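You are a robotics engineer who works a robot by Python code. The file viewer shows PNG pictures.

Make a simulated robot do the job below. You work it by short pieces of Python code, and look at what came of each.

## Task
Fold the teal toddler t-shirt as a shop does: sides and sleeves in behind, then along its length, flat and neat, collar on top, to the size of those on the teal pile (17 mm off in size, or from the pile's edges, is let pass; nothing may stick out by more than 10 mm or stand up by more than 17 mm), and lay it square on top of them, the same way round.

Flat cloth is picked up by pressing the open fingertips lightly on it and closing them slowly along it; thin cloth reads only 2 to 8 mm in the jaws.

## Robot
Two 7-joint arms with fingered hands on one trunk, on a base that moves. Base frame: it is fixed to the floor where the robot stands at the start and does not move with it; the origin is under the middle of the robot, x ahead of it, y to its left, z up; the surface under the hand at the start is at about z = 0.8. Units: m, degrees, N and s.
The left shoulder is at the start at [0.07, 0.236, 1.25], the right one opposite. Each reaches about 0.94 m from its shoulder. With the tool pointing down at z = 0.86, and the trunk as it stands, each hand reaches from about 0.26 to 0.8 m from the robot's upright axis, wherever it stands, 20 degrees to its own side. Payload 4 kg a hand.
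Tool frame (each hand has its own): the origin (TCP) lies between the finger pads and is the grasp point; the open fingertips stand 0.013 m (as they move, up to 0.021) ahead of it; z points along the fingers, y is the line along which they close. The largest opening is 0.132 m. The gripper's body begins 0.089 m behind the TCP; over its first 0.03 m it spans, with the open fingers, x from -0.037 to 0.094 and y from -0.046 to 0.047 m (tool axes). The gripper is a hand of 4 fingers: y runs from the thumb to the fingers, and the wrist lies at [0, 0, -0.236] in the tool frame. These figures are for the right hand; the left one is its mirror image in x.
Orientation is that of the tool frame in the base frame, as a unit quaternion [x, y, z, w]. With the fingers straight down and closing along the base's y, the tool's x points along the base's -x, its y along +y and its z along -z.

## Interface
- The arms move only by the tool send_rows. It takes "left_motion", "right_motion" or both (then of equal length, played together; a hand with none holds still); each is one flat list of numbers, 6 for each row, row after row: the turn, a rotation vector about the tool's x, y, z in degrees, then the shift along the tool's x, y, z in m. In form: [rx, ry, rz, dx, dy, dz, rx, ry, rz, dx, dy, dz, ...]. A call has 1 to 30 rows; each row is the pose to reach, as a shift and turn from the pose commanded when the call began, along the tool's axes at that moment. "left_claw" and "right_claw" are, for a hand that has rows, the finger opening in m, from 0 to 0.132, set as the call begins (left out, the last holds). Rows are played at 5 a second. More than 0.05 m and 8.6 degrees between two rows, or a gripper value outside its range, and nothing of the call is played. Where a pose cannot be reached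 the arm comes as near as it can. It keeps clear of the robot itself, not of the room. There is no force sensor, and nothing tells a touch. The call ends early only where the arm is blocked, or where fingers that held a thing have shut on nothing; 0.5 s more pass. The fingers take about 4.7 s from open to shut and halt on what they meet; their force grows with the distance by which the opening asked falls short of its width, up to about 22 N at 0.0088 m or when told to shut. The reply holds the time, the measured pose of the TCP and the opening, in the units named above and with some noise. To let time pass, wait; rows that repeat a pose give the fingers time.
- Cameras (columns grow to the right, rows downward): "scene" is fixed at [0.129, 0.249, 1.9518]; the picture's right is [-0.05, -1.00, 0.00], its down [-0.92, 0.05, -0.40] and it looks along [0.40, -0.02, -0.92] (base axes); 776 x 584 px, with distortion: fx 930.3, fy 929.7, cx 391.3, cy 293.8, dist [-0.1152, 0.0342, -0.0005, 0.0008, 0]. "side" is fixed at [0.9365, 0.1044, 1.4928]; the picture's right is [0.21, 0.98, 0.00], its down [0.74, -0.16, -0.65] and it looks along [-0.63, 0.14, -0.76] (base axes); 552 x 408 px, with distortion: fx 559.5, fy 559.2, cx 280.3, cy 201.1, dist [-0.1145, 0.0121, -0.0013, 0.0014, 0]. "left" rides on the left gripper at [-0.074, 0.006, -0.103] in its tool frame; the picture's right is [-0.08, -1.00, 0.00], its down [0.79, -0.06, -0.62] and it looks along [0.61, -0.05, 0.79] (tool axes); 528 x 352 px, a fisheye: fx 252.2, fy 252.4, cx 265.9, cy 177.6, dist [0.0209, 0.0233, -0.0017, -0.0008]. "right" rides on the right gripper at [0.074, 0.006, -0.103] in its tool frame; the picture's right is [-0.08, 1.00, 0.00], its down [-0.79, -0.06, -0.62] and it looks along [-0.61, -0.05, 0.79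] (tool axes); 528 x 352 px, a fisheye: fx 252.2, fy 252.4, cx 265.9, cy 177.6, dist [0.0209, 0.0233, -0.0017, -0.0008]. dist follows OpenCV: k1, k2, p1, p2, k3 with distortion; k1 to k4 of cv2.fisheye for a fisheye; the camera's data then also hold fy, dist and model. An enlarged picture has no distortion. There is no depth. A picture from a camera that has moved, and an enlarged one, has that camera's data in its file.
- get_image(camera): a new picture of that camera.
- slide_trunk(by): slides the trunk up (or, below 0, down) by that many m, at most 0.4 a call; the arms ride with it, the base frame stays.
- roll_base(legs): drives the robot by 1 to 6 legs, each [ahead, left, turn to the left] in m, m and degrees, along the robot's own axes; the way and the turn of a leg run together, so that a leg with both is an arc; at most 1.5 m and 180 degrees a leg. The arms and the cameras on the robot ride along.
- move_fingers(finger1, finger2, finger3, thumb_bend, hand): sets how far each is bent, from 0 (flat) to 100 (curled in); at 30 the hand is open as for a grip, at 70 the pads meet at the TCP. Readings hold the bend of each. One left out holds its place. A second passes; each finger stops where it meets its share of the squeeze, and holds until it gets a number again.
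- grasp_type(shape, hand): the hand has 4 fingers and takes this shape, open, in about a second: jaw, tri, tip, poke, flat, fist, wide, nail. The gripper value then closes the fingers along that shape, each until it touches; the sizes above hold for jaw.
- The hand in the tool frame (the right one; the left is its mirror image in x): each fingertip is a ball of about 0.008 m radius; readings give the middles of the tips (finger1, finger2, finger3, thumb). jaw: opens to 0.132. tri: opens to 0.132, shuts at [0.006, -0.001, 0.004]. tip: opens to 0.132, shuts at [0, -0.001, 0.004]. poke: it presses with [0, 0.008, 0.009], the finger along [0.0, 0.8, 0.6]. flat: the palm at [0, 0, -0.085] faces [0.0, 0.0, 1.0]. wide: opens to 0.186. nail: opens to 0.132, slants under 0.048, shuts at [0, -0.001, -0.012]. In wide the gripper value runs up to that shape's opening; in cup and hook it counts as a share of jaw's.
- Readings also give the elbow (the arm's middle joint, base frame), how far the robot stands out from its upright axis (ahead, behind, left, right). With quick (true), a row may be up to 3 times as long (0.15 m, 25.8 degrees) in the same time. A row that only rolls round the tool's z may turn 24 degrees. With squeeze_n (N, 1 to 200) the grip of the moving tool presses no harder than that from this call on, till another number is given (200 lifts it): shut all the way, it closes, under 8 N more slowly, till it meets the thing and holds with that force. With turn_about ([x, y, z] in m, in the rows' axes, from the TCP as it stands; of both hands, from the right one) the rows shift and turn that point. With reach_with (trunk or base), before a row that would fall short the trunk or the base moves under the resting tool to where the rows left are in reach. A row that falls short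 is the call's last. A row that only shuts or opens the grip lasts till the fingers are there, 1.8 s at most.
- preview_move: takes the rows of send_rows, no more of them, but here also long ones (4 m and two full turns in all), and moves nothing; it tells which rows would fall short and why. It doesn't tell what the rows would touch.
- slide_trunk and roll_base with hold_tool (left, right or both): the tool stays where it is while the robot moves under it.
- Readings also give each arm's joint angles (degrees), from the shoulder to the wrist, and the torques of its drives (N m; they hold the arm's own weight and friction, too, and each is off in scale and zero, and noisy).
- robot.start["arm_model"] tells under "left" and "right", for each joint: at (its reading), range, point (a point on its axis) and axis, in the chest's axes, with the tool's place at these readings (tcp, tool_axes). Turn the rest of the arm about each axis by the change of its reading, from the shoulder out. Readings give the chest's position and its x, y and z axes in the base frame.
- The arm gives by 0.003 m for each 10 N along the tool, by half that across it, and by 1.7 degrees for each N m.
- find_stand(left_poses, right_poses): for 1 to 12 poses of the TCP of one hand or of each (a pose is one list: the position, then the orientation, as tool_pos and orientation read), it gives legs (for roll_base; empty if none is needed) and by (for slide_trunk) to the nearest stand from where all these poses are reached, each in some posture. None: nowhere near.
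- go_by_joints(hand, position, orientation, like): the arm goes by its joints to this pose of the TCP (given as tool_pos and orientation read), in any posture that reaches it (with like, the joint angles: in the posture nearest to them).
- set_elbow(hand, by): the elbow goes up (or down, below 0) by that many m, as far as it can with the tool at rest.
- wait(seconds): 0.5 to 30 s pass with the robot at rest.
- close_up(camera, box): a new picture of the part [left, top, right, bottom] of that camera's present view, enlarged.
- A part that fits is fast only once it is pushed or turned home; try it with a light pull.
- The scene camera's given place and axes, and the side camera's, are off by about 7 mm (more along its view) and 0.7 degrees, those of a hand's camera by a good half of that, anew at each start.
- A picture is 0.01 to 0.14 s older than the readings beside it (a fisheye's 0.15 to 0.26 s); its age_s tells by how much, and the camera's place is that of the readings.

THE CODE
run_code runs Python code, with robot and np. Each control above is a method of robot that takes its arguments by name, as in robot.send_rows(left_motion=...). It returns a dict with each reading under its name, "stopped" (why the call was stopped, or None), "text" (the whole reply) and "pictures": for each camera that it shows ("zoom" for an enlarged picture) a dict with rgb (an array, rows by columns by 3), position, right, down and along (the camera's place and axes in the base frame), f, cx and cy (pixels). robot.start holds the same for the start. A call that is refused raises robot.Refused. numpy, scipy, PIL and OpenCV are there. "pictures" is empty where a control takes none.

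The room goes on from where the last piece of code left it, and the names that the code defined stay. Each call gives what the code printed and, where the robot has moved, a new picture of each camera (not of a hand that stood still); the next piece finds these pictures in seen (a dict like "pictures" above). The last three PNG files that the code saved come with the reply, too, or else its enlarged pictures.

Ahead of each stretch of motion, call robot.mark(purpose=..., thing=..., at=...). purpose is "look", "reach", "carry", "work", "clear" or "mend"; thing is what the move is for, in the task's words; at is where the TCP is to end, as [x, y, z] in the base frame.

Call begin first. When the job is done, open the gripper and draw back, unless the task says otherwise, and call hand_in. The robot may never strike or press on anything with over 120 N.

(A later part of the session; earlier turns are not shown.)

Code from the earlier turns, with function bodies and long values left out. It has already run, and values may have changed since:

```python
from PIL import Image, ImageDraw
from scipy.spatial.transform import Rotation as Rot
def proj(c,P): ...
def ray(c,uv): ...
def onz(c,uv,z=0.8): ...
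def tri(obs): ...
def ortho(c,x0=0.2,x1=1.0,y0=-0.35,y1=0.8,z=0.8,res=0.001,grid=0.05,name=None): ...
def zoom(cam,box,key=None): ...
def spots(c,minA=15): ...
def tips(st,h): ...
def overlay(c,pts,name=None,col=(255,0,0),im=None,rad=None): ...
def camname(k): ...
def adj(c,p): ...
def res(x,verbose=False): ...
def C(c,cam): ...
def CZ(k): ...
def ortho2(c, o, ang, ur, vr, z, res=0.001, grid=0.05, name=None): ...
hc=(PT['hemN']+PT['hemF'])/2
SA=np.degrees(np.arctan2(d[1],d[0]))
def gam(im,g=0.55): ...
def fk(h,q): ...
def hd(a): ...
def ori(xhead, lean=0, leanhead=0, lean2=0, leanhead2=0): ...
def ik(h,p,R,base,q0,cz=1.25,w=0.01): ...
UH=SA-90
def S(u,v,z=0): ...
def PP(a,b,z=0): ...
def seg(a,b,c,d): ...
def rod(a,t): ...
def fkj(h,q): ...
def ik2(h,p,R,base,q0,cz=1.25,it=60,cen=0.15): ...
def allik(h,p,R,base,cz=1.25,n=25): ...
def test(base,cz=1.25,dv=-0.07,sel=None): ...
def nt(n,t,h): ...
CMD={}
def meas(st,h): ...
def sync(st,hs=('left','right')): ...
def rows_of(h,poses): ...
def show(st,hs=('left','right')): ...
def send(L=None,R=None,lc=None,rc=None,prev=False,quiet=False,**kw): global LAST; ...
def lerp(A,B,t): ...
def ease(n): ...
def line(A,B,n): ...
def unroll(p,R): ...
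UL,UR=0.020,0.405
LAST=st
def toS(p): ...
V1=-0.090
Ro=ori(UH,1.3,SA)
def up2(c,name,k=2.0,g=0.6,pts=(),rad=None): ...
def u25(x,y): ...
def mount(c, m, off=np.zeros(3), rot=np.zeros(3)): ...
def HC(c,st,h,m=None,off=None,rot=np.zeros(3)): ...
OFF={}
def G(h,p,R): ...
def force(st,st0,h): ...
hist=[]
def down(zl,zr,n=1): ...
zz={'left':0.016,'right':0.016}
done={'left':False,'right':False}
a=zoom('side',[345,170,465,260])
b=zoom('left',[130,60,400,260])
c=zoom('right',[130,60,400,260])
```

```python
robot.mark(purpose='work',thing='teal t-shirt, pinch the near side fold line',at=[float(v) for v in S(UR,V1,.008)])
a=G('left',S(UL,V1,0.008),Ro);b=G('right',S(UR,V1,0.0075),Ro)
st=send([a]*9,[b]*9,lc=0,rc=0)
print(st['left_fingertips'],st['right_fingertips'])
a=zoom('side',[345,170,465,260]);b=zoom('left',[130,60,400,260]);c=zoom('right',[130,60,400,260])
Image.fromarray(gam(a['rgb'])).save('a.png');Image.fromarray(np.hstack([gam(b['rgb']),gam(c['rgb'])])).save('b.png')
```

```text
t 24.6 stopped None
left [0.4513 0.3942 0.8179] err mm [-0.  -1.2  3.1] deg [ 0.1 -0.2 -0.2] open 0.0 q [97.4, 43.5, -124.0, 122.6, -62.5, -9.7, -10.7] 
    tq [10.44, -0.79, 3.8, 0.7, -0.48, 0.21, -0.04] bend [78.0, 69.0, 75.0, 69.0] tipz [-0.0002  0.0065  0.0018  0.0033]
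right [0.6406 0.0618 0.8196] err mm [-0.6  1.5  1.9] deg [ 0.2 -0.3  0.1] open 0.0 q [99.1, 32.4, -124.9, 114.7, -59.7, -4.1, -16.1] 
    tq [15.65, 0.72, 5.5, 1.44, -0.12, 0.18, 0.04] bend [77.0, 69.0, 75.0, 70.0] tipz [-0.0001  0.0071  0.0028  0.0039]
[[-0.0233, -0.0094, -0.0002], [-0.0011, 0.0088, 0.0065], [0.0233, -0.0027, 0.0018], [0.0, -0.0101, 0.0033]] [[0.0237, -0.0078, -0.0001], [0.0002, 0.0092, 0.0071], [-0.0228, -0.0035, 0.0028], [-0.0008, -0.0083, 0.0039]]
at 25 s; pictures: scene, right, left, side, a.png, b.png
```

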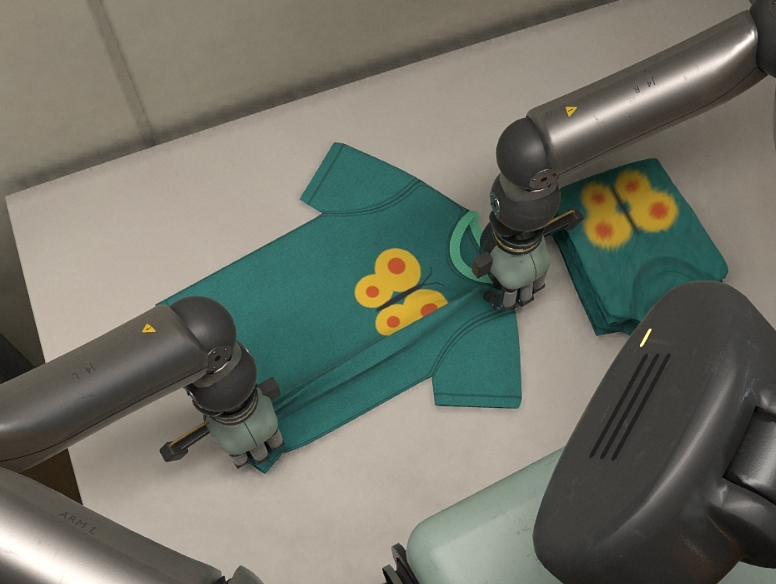

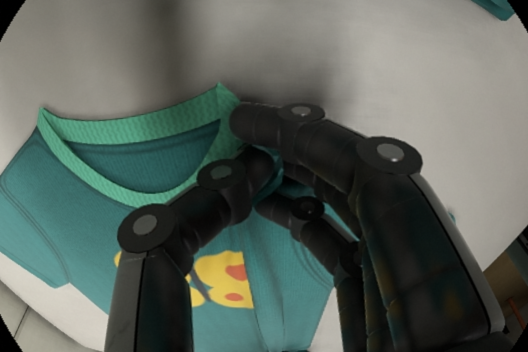

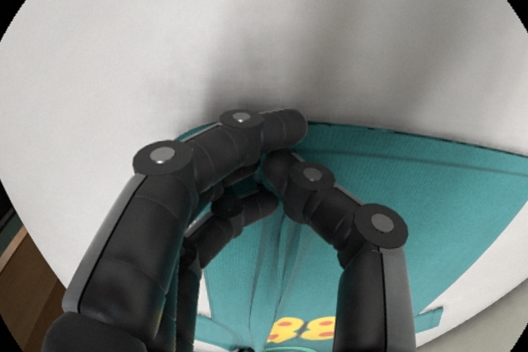

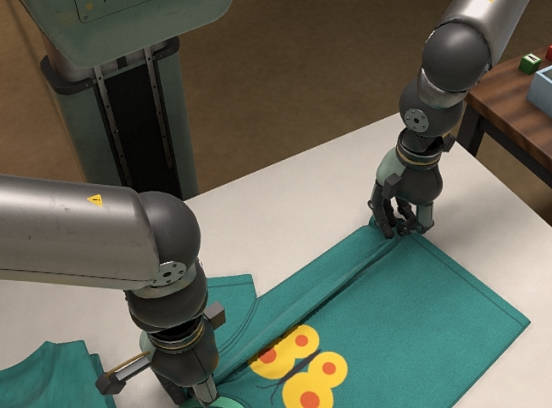

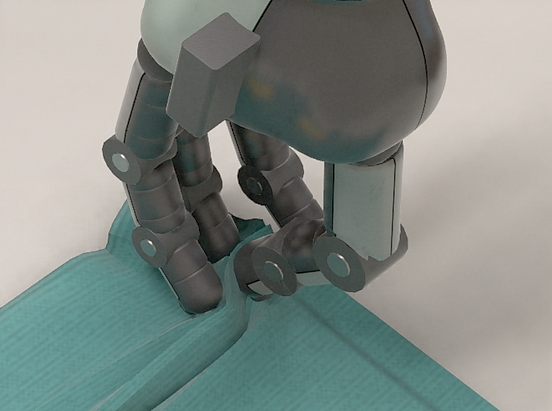

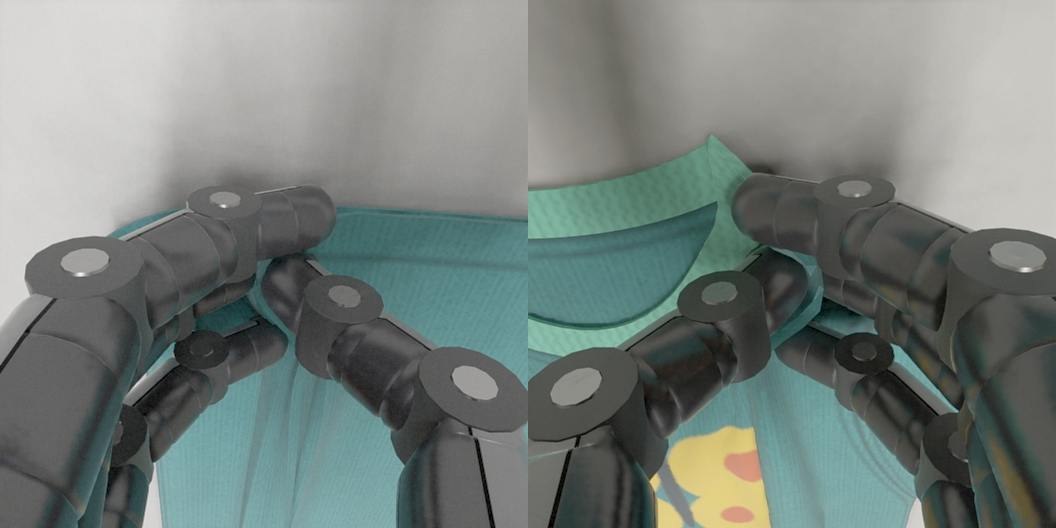

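```python
def both(v,z,R,du=0.0,dvl=0,dvr=0): return G('left',S(UL-du,v+dvl,z),R),G('right',S(UR+du,v+dvr,z),R)
robot.mark(purpose='work',thing='teal t-shirt, lift the near fold line so that side and sleeve hang',at=[float(v) for v in S(UR,0.06,.18)])
pts=[both(V1+dv,z,Ro) for dv,z in[(0.001,0.013),(0.004,0.021),(0.009,0.030),(0.016,0.040),(0.024,0.050),(0.030,0.057)]]
st=send([p[0] for p in pts],[p[1] for p in pts])
print(st['left_fingertips'],st['right_fingertips'])
a=zoom('side',[330,150,490,270]);Image.fromarray(gam(a['rgb'])).save('a.png')
```

```text
t 26.2 stopped None
left [0.4775 0.409  0.8652] err mm [-0.2 -0.8  1.4] deg [ 0.1 -0.2 -0.2] open 0.0 q [102.9, 44.2, -120.6, 121.2, -67.0, -2.1, -11.7] 
    tq [13.04, -1.8, 5.49, -0.58, -0.84, 0.01, -0.09] bend [78.0, 67.0, 75.0, 72.0] tipz [-0.0002  0.007   0.0024  0.0018]
right [0.6663 0.0758 0.8675] err mm [-1.2  1.1  0.3] deg [ 0.1 -0.2 -0. ] open 0.0 q [104.1, 32.5, -121.7, 112.7, -63.8, 2.9, -17.3] 
    tq [17.55, 0.35, 6.84, 0.03, -0.25, -0.1, 0.05] bend [77.0, 67.0, 75.0, 70.0] tipz [-0.0001  0.0063  0.0028  0.0028]
[[-0.0233, -0.0094, -0.0002], [0.0002, 0.0109, 0.007], [0.0227, -0.004, 0.0024], [-0.0004, -0.0064, 0.0018]] [[0.0237, -0.0078, -0.0001], [0.0004, 0.0109, 0.0063], [-0.0228, -0.0035, 0.0028], [-0.0003, -0.0062, 0.0028]]
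at 27 s; pictures: scene, right, left, side, a.png
```

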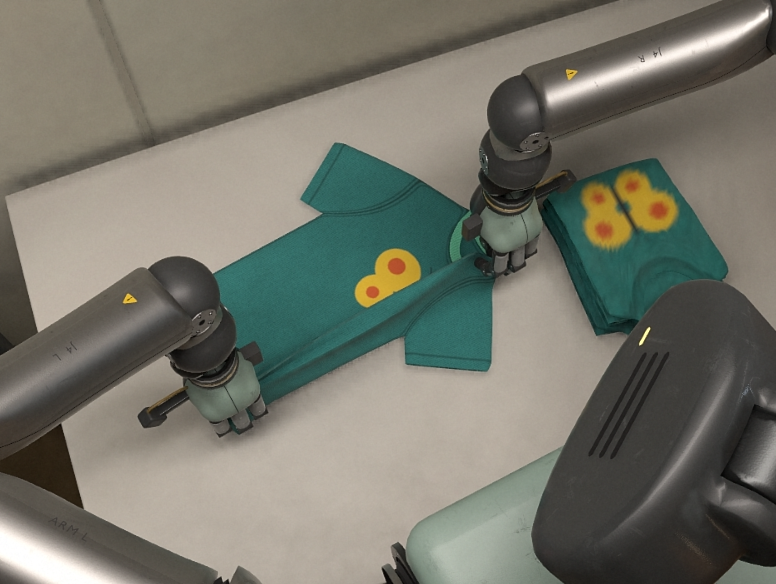

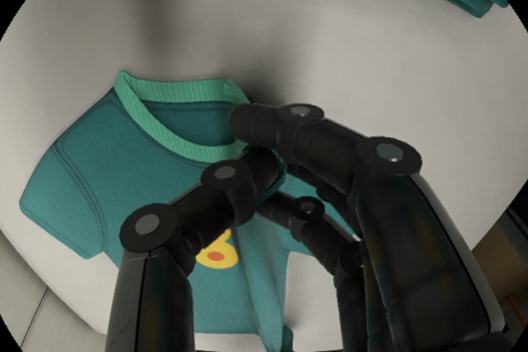

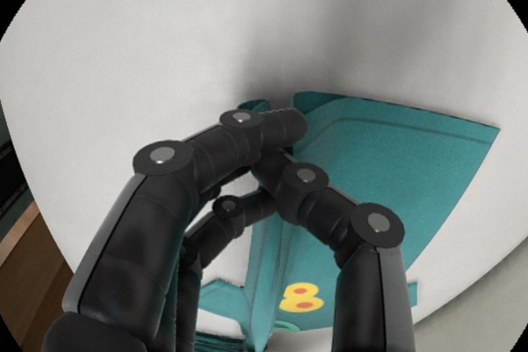

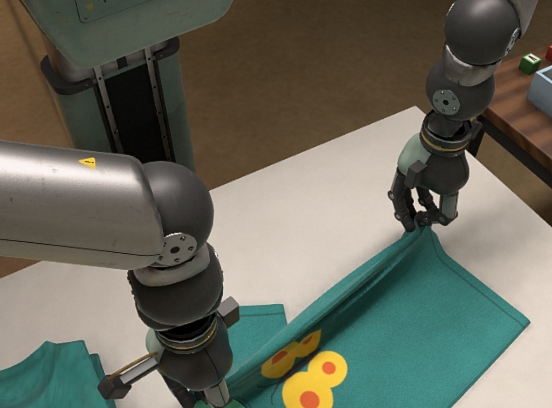

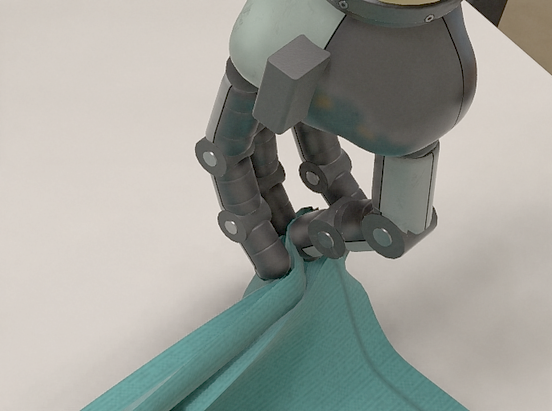

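```python
b=zoom('left',[220,70,380,190]);c=zoom('left',[190,200,350,352]);d=zoom('right',[200,190,360,352])
Image.fromarray(np.hstack([gam(b['rgb']),gam(c['rgb'])])).save('a.png');Image.fromarray(gam(d['rgb'])).save('b.png')
Image.fromarray(gam(zoom('scene',[200,230,520,450])['rgb'])).save('c.png')
```

```text
at 27 s; pictures: a.png, b.png, c.png
```

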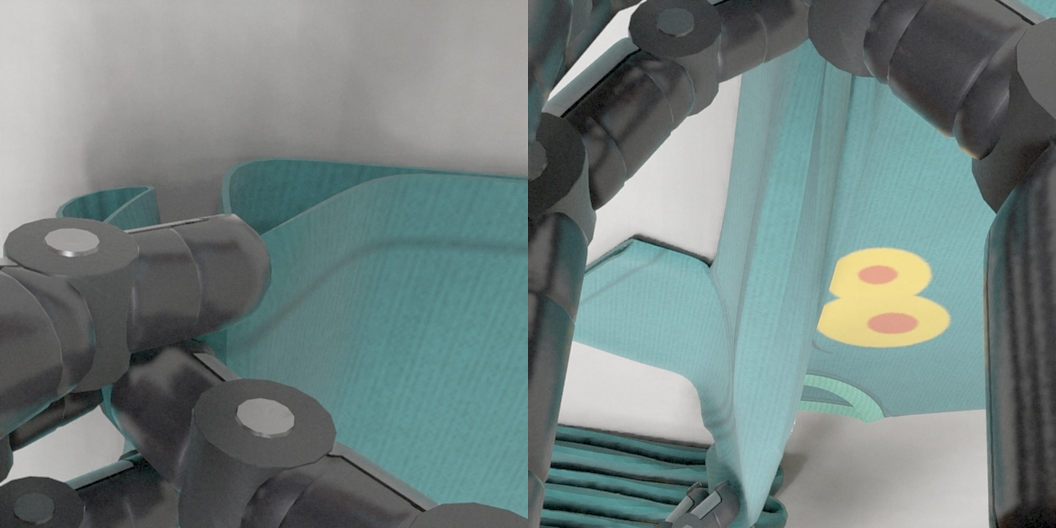

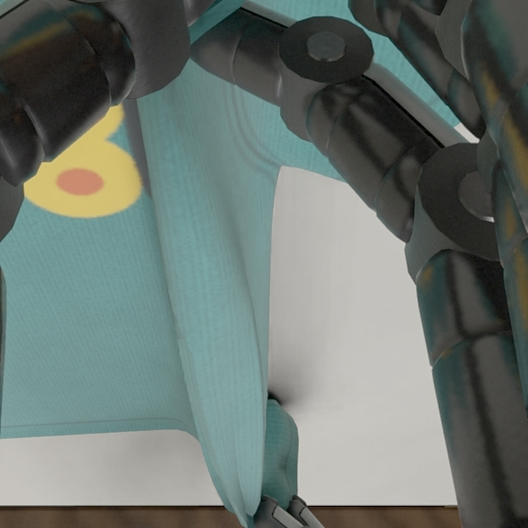

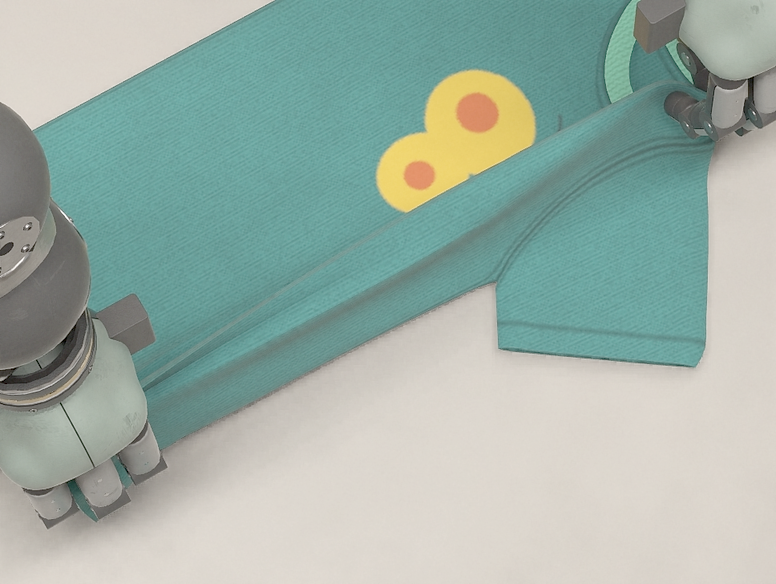

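```python
A=(CMD['left'],CMD['right']);B=both(0.052,0.18,Ro,du=0.002)
st=send(line(A[0],B[0],12),line(A[1],B[1],12))
b=zoom('left',[170,60,400,290]);d=zoom('right',[150,100,400,352])
Image.fromarray(np.hstack([gam(b['rgb']),gam(d['rgb'])])).save('a.png')
Image.fromarray(gam(zoom('scene',[150,130,530,420])['rgb'])).save('c.png')
```

```text
t 29.3 stopped None
left [0.5749 0.4643 0.9872] err mm [-0.1 -0.9  0.4] deg [-0.1 -0.1 -0. ] open 0.0 q [117.4, 37.0, -120.9, 101.1, -72.9, 19.7, -24.4] 
    tq [15.62, -1.52, 5.63, -3.05, -1.1, -0.47, 0.01] bend [78.0, 67.0, 75.0, 72.0] tipz [-0.0002  0.007   0.0024  0.0018]
right [0.7657 0.1276 0.9904] err mm [-1.1  1.1  0.2] deg [-0.  -0.2  0.2] open 0.0 q [114.7, 24.2, -119.3, 90.0, -72.0, 23.2, -31.3] 
    tq [21.11, 0.93, 6.72, -2.99, -0.41, -0.13, -0.02] bend [77.0, 67.0, 75.0, 70.0] tipz [-0.0001  0.0063  0.0028  0.0028]
at 30 s; pictures: scene, right, left, side, a.png, c.png
```

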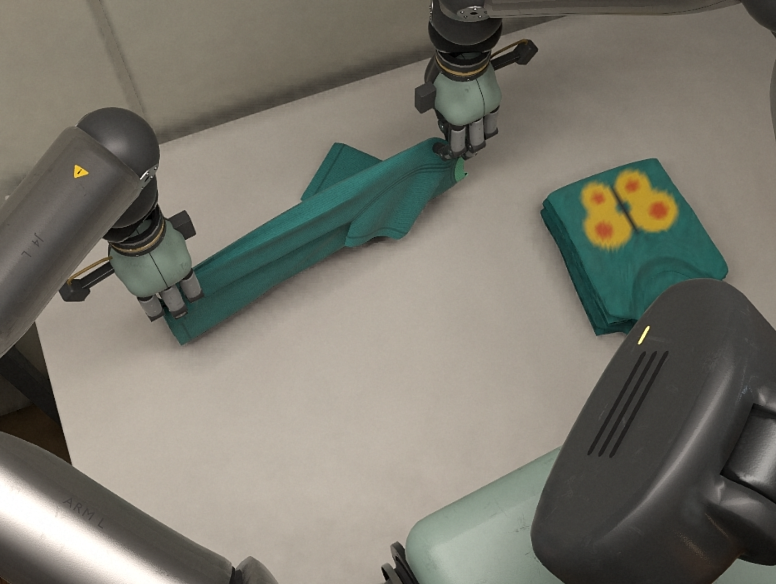

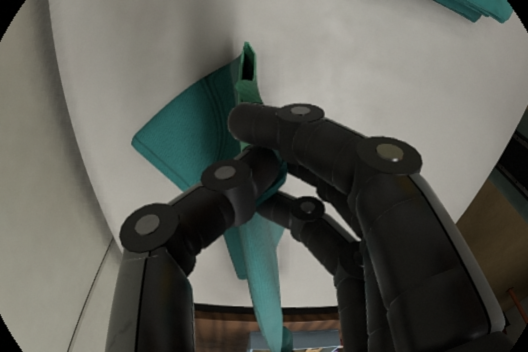

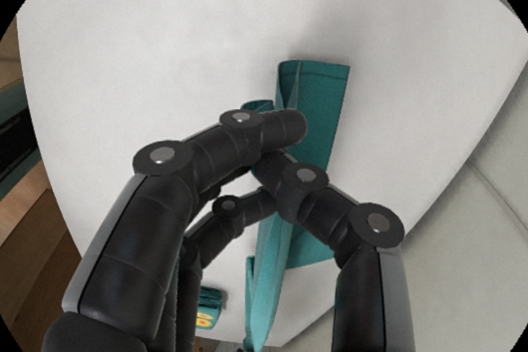

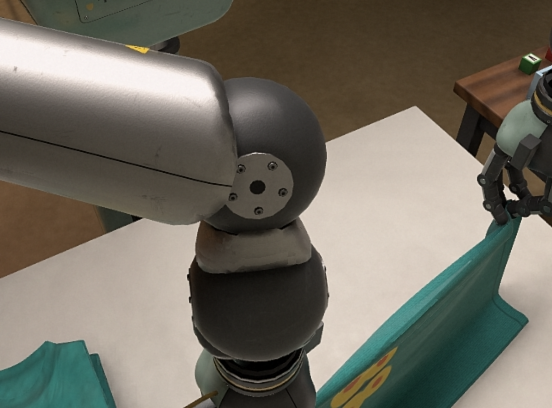

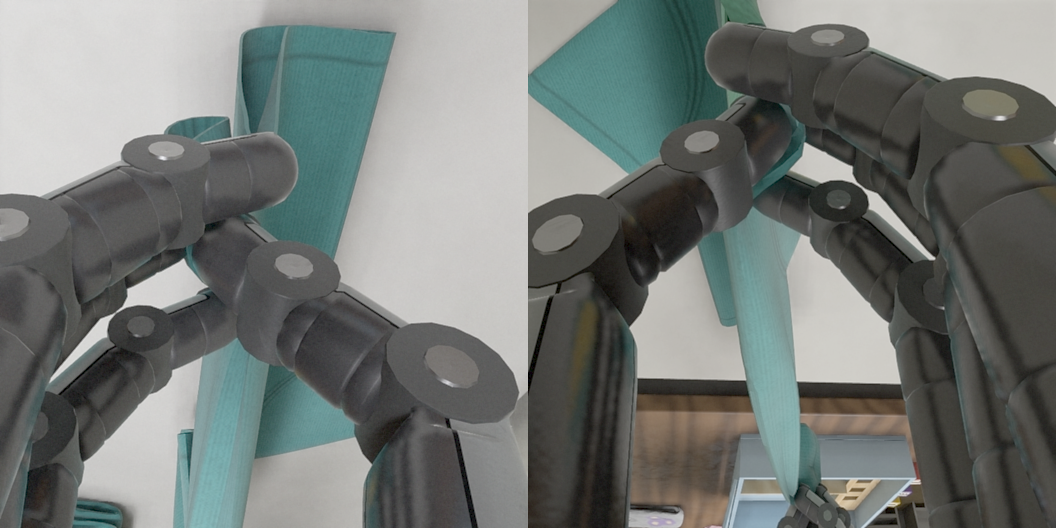

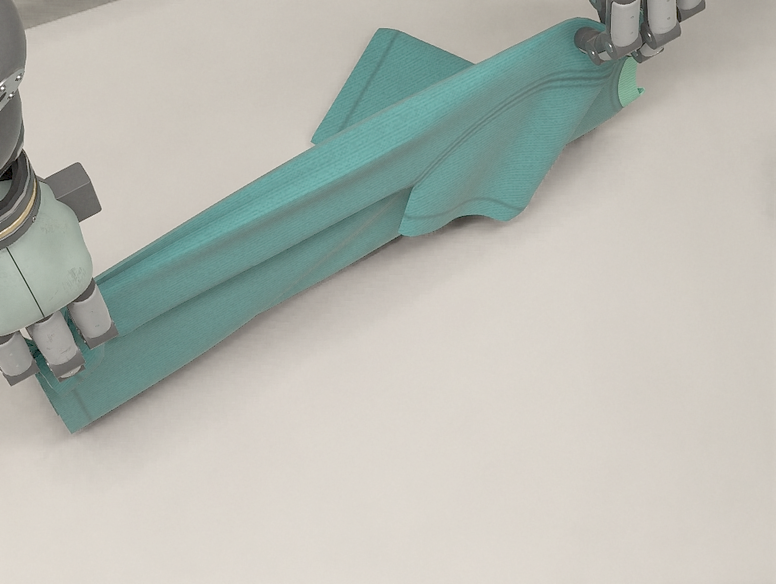

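```python
cs=C(seen['scene'],'scene')
def onv(c,uv,v):
    d=ray(c,uv);n=hd(SA);t=((S(0,v)-c['position'])@n)/(d@n);return np.array([toS(p) for p in c['position']+d*t[:,None]])
print(onv(cs,[(402,238),(346,246),(350,226),(205,291)],0.035))
def laypath(v0,z0,v1,z1,l0,l1,leanhead,n,du=0.002,pw=1.0):
    out=[]
    for t in ease(n):
        out.append(both(v0+(v1-v0)*t,z0+(z1-z0)*t,ori(UH,l0+(l1-l0)*t,leanhead),du=du))
    return [p[0] for p in out],[p[1] for p in out]
robot.mark(purpose='work',thing='teal t-shirt, lay the near side and sleeve in behind',at=[float(v) for v in S(UR,-0.115,.018)])
L,R=laypath(0.052,0.18,-0.045,0.092,-1.3,24,SA+180,14)
st=send(L,R)
b=zoom('left',[170,40,420,290]);d=zoom('right',[130,60,400,352])
Image.fromarray(np.hstack([gam(b['rgb']),gam(d['rgb'])])).save('a.png')
```

```text
[[0.3225 0.035  0.0466]
 [0.238  0.035  0.1096]
 [0.2454 0.035  0.1547]
 [0.0543 0.035  0.1863]]
t 33.4 stopped None
left [0.4888 0.4178 0.8997] err mm [-1.1 -0.9  0.9] deg [ 0.1  0.1 -0.1] open 0.0 q [106.9, 46.0, -124.0, 138.3, -67.8, -31.8, 2.1] 
    tq [11.11, -2.15, 4.31, -0.13, -0.92, -0.67, -0.02] bend [78.0, 67.0, 75.0, 72.0] tipz [-0.0002  0.007   0.0024  0.0012]
right [0.6802 0.0813 0.9024] err mm [-1.4  1.2  0.2] deg [-0.2  0.1  0.3] open 0.0 q [108.5, 37.6, -124.2, 130.8, -60.4, -26.8, -7.6] 
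    tq [15.43, -0.02, 6.29, 0.53, -0.26, -0.43, 0.07] bend [77.0, 67.0, 75.0, 71.0] tipz [-0.0001  0.0063  0.0028  0.0012]
at 34 s; pictures: scene, right, left, side, a.png
```

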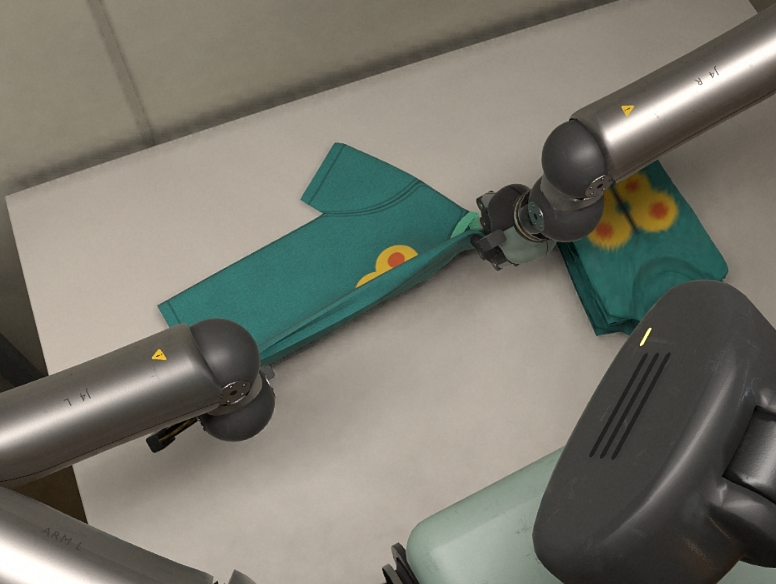

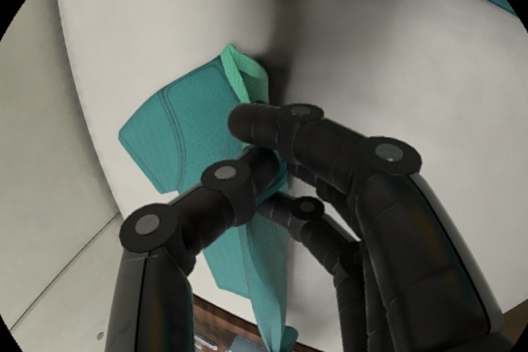

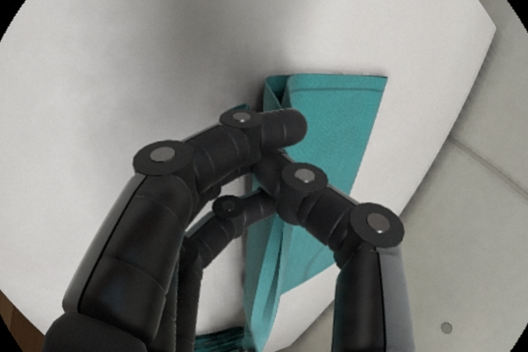

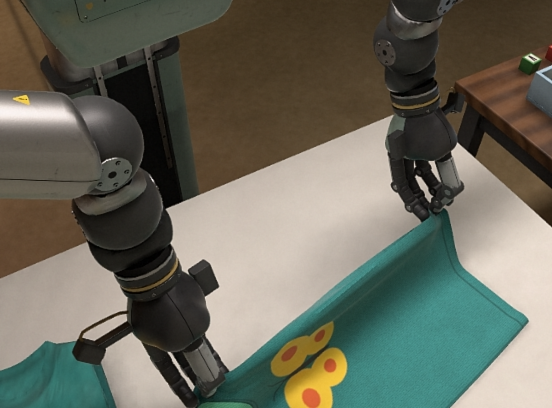

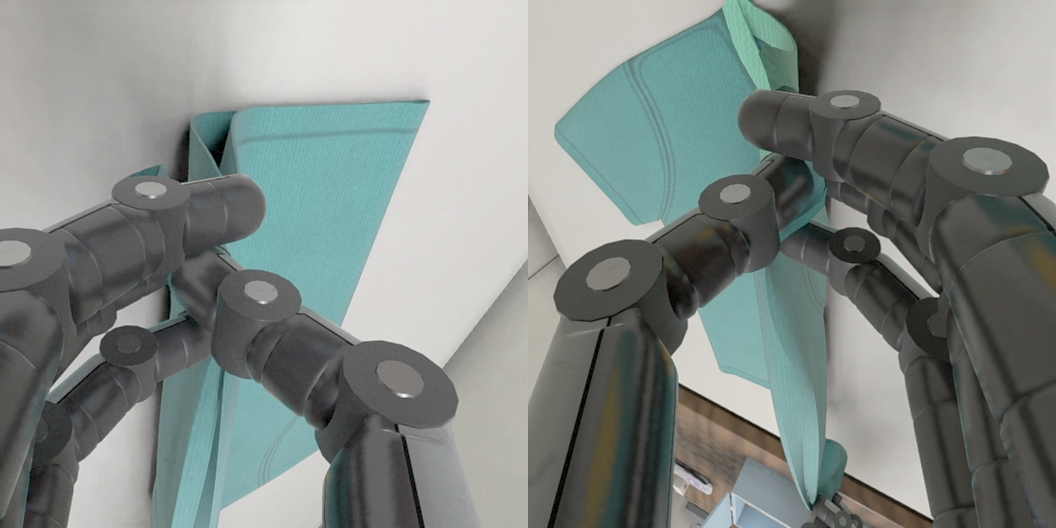

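```python
L,R=laypath(-0.045,0.092,-0.132,0.018,24,22,SA+180,12)
o=send(L,R,prev=True)
base=LAST['robot x, y, heading'];print(base)
print(ik2('left',*L[-1],base,LAST['left_joint angles'],cen=0)[:3]);print(ik2('right',*R[-1],base,LAST['right_joint angles'],cen=0)[:3])
```

```text
every row is in reach
left fingertips at the last pose, as now bent (base frame): [[0.41, 0.401, 0.829], [0.406, 0.373, 0.814], [0.427, 0.358, 0.825], [0.417, 0.379, 0.826]]
right fingertips at the last pose, as now bent (base frame): [[0.622, 0.022, 0.831], [0.598, 0.035, 0.818], [0.597, 0.061, 0.827], [0.61, 0.042, 0.829]]
[0.1737, 0.0355, 24.2]
(array([  93.6112,   41.6766, -130.8112,  140.6624,  -64.1324,  -48.4571,    7.2327]), np.float64(2.077037090527612e-13), np.float64(0.0))
(array([  97.3975,   35.5107, -130.7619,  135.4859,  -57.4646,  -42.148 ,   -3.0283]), np.float64(4.0412728104402654e-13), np.float64(0.0))
at 34 s; pictures: scene, side
```

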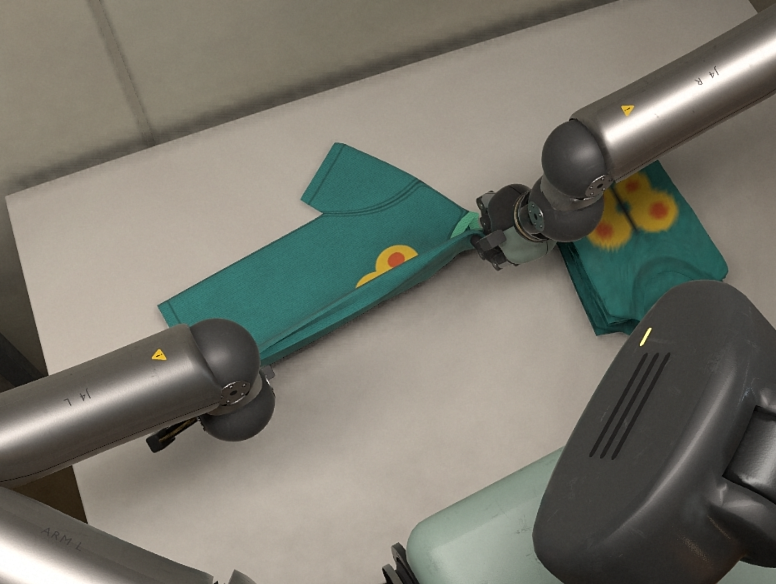

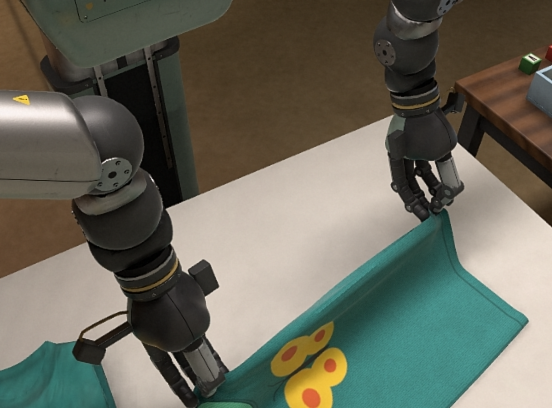

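```python
L,R=laypath(-0.045,0.092,-0.132,0.021,24,22,SA+180,12)
st=send(L,R)
b=zoom('left',[170,40,420,290]);d=zoom('right',[130,60,400,352])
Image.fromarray(np.hstack([gam(b['rgb']),gam(d['rgb'])])).save('a.png')
```

```text
t 36.8 stopped None
left [0.4128 0.3762 0.8283] err mm [-0.7 -0.8  0.5] deg [ 0.   0.2 -0.3] open 0.0 q [93.1, 40.2, -130.4, 142.5, -67.5, -49.4, 12.1] 
    tq [10.66, 0.76, 3.46, 2.67, -0.86, -0.21, -0.08] bend [78.0, 67.0, 75.0, 72.0] tipz [-0.0002  0.007   0.0024  0.0012]
right [0.6045 0.0393 0.8313] err mm [-0.7  0.9  0.1] deg [ 0.2 -0.3 -0.1] open 0.0 q [91.9, 38.6, -124.1, 136.9, -64.3, -44.8, -2.1] 
    tq [13.93, 1.43, 5.18, 3.42, -0.24, -0.45, 0.07] bend [77.0, 67.0, 75.0, 71.0] tipz [-0.0001  0.0063  0.0028  0.0012]
at 37 s; pictures: scene, right, left, side, a.png
```

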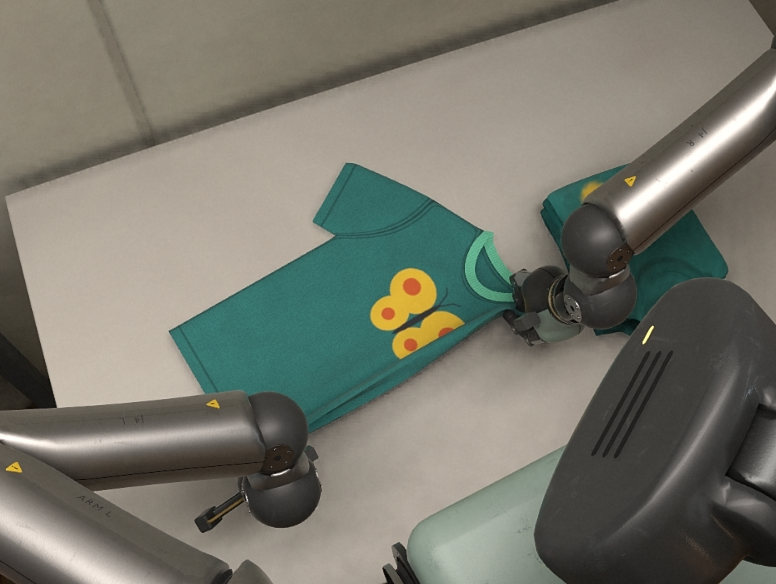

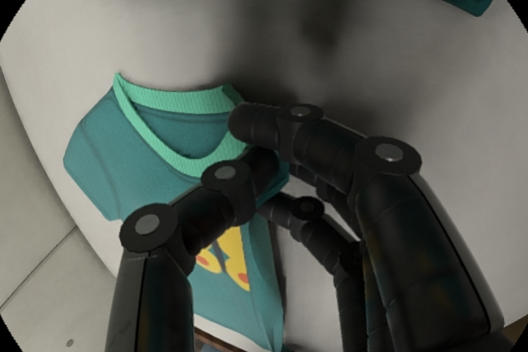

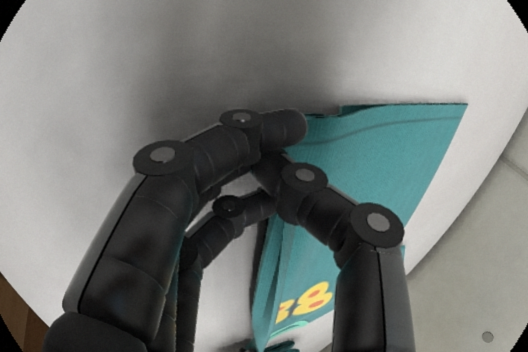

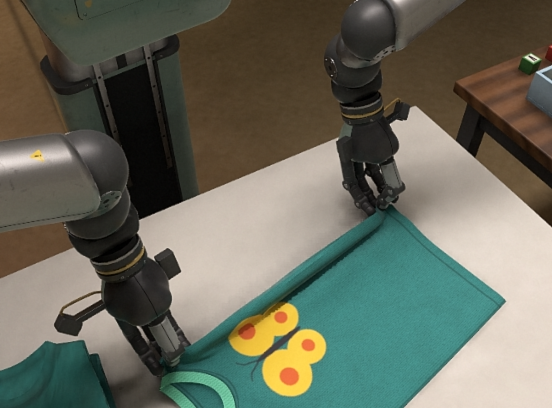

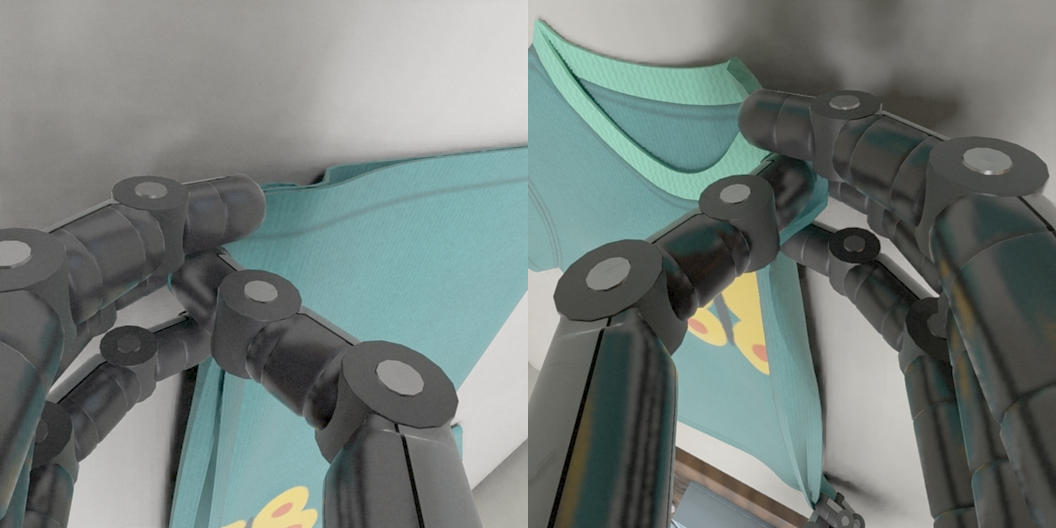

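```python
robot.mark(purpose='clear',thing='teal t-shirt, let go of the near fold',at=[float(v) for v in S(UR,-0.14,.034)])
L,R=laypath(-0.132,0.021,-0.140,0.032,22,18,SA+180,8)
st=send(L,R,lc=0.044,rc=0.044)
b=zoom('left',[170,40,420,290]);d=zoom('right',[130,60,400,352])
Image.fromarray(np.hstack([gam(b['rgb']),gam(d['rgb'])])).save('a.png')
Image.fromarray(gam(zoom('side',[130,170,450,408])['rgb'])).save('b.png')
```

```text
t 38.8 stopped None
left [0.4058 0.3727 0.8401] err mm [-0.7 -0.5  1.3] deg [0.1 0.  0. ] open 0.0446 q [95.6, 41.8, -127.5, 144.3, -69.7, -41.9, 12.8] 
    tq [10.44, -0.95, 4.1, 2.59, -0.15, -0.45, -0.07] bend [57.0, 57.0, 57.0, 56.0] tipz [0.0044 0.0054 0.005  0.0037]
right [0.5976 0.035  0.8426] err mm [-0.6  0.4  0.4] deg [0.2 0.  0.1] open 0.044 q [94.8, 39.4, -122.2, 138.2, -66.4, -36.9, -1.1] 
    tq [14.22, 0.88, 6.16, 3.26, 0.28, -0.16, -0.01] bend [57.0, 57.0, 57.0, 57.0] tipz [0.0048 0.0053 0.0052 0.0035]
at 39 s; pictures: scene, right, left, side, a.png, b.png
```

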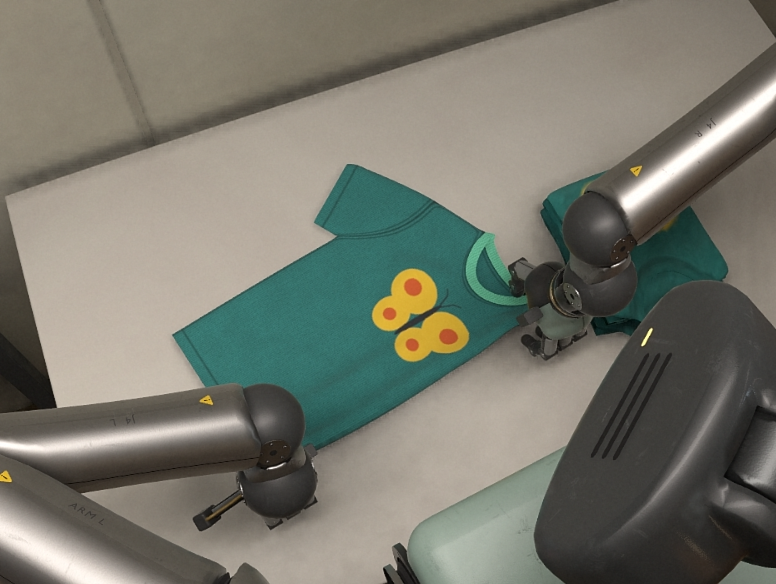

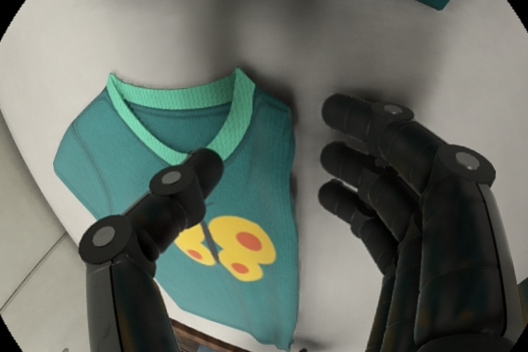

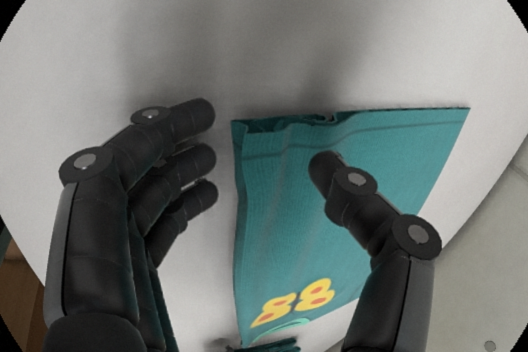

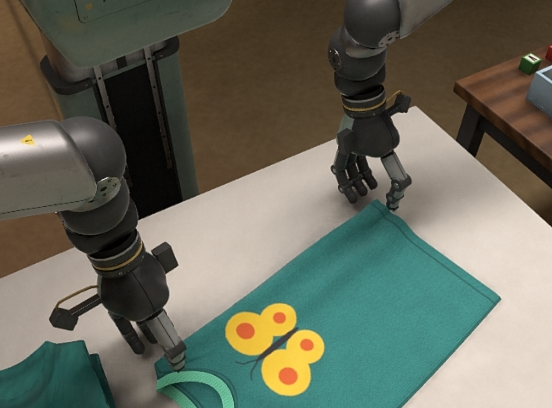

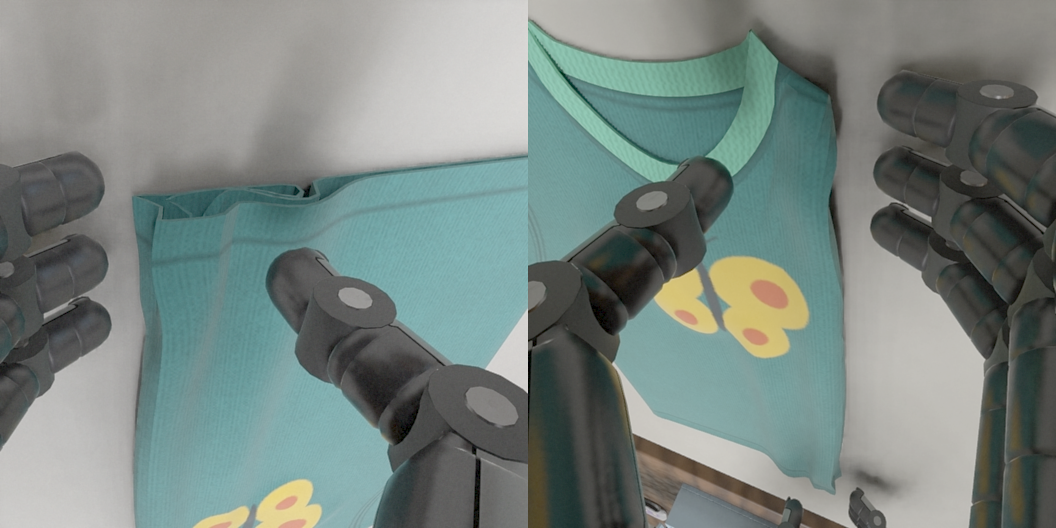

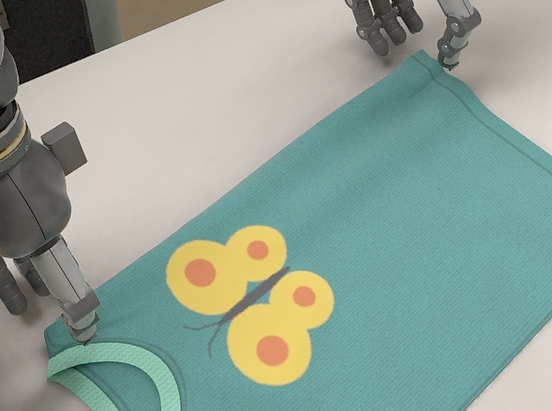

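```python
def top(cam,name=None,z=0.811,ur=(-0.22,0.26),vr=(-0.06,0.52),res=0.0005,grid=0.02,c=None):
    if c is None: c=C(seen[cam],cam) if cam in('scene','side') else HC(seen[cam],LAST,cam)
    return ortho2(c,hc,SA,ur,vr,z,res=res,grid=grid,name=name)
zs=C(zoom('scene',[150,140,570,470]),'scene');zi=C(zoom('side',[130,170,530,408]),'side')
top('scene','a.png',c=zs);top('side','b.png',c=zi)
```

```text
at 39 s; pictures: a.png, b.png
```

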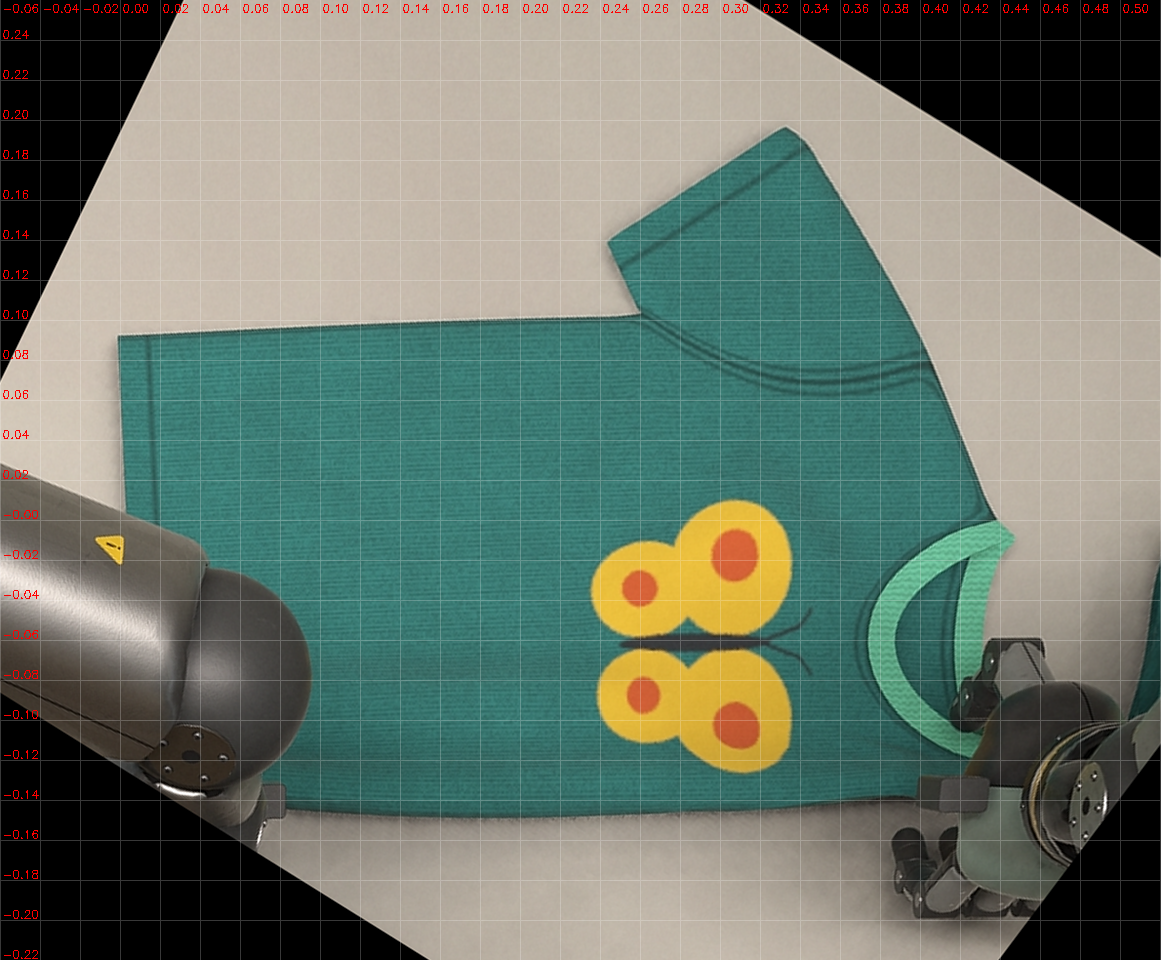

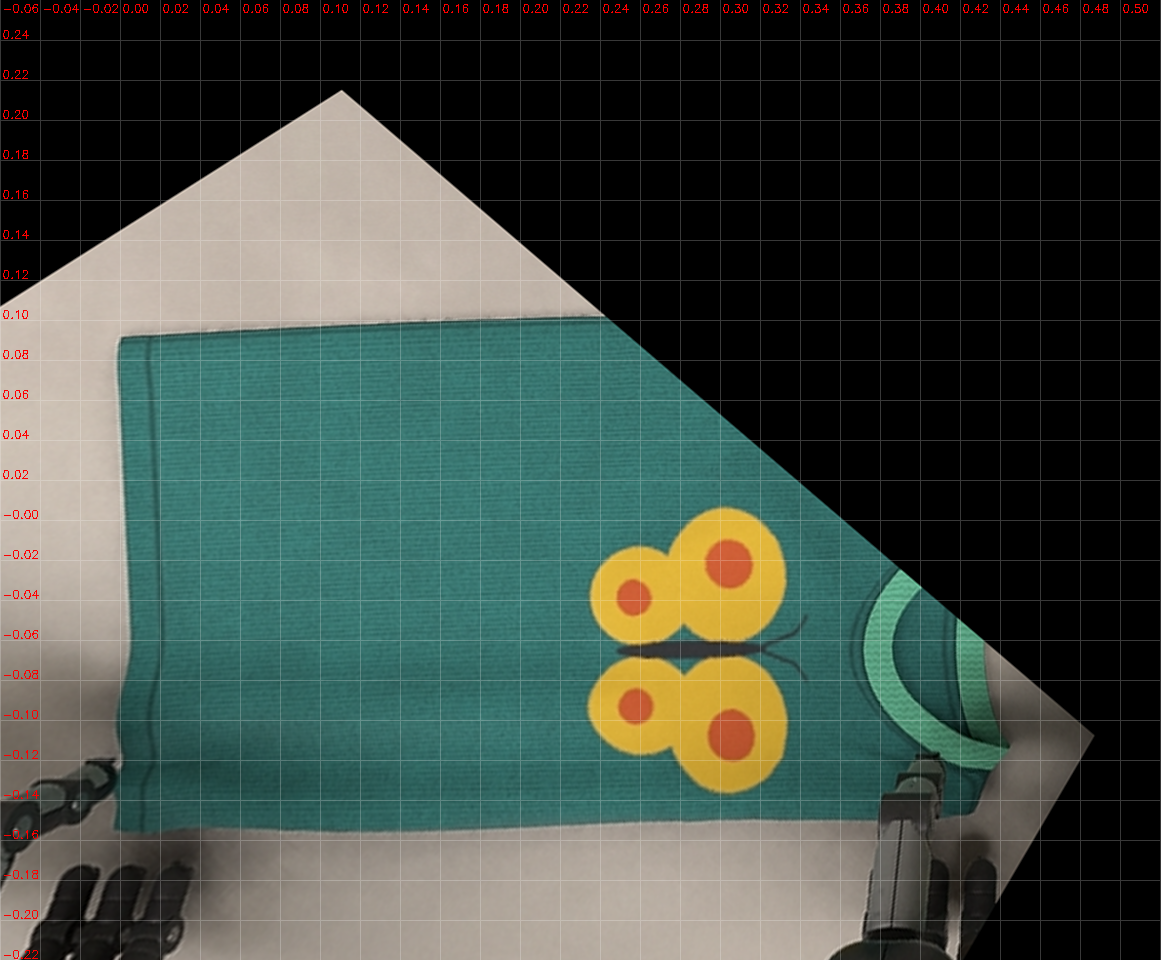

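```python
from scipy.interpolate import CubicSpline,PchipInterpolator
def spline(keys,n,ts=None):
    P=np.array([k[0] for k in keys]);R0=keys[0][1];rv=np.array([(k[1]*R0.inv()).as_rotvec() for k in keys])
    if ts is None:
        d=np.r_[0,np.cumsum(np.linalg.norm(np.diff(P,axis=0),axis=1)+0.1*np.linalg.norm(np.diff(rv,axis=0),axis=1))];ts=d/d[-1]
    f=PchipInterpolator(ts,np.hstack([P,rv]))
    return [(f(t)[:3],Rot.from_rotvec(f(t)[3:])*R0) for t in ease(n)]
UL,UR=0.021,0.400;V2={'left':0.027,'right':0.036};UU={'left':UL,'right':UR}
paths={}
for h in('left','right'):
    u=UU[h];v=V2[h]
    paths[h]=spline([CMD[h],G(h,S(u,-0.125,0.055),ori(UH,12,SA+180)),G(h,S(u,-0.05,0.068),ori(UH,3,SA+180)),G(h,S(u,v-0.008,0.045),Ro),G(h,S(u,v,0.0125),Ro)],16)
robot.mark(purpose='reach',thing='teal t-shirt, far side fold line',at=[float(v) for v in S(UR,V2['right'],.008)])
st=send(paths['left'],paths['right']);hist=[st]
def down2(zl,zr,n=1):
    a=G('left',S(UL,V2['left'],zl),Ro);b=G('right',S(UR,V2['right'],zr),Ro)
    st=send(line(CMD['left'],a,n),line(CMD['right'],b,n),quiet=True);hist.append(st)
    for h in('left','right'): print(h,'%.4f'%(zl if h=='left' else zr),'err',np.round((meas(st,h)[0]-CMD[h][0])*1000,1),st[h+'_joint torques'],np.array(st[h+'_fingertips'])[:,2])
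    return st
st=down2(0.009,0.0085,2)
top('scene','a.png',c=C(zoom('scene',[150,140,570,470]),'scene'))
```

```text
t 42.4 stopped None
left [0.554  0.4501 0.8196] err mm [-0.5 -0.5  0.3] deg [-0.1 -0.1 -0.4] open 0.045 q [96.5, 36.8, -121.7, 99.0, -62.1, 1.9, -24.6] 
    tq [16.0, -0.4, 6.14, -0.61, 0.0, -0.07, -0.03] bend [57.0, 57.0, 57.0, 56.0] tipz [0.0044 0.0054 0.005  0.0037]
right [0.7486 0.126  0.8235] err mm [-0.8  1.   0.8] deg [-0.  -0.2  0.1] open 0.0443 q [94.1, 23.8, -118.2, 86.0, -64.3, 6.2, -32.1] 
    tq [20.37, 1.33, 7.61, -0.02, 0.37, 0.02, 0.03] bend [57.0, 57.0, 57.0, 57.0] tipz [0.0048 0.0053 0.0052 0.0036]
left 0.0090 err [-0.7 -0.8  2. ] [14.4, -0.91, 5.67, -0.33, 0.26, 0.07, -0.04] [0.0044 0.0054 0.005  0.0037]
right 0.0085 err [-0.5  0.5  0.9] [20.86, 0.65, 7.29, -0.06, 0.28, 0.06, -0.03] [0.0048 0.0053 0.0052 0.0036]
at 43 s; pictures: scene, right, left, side, a.png
```

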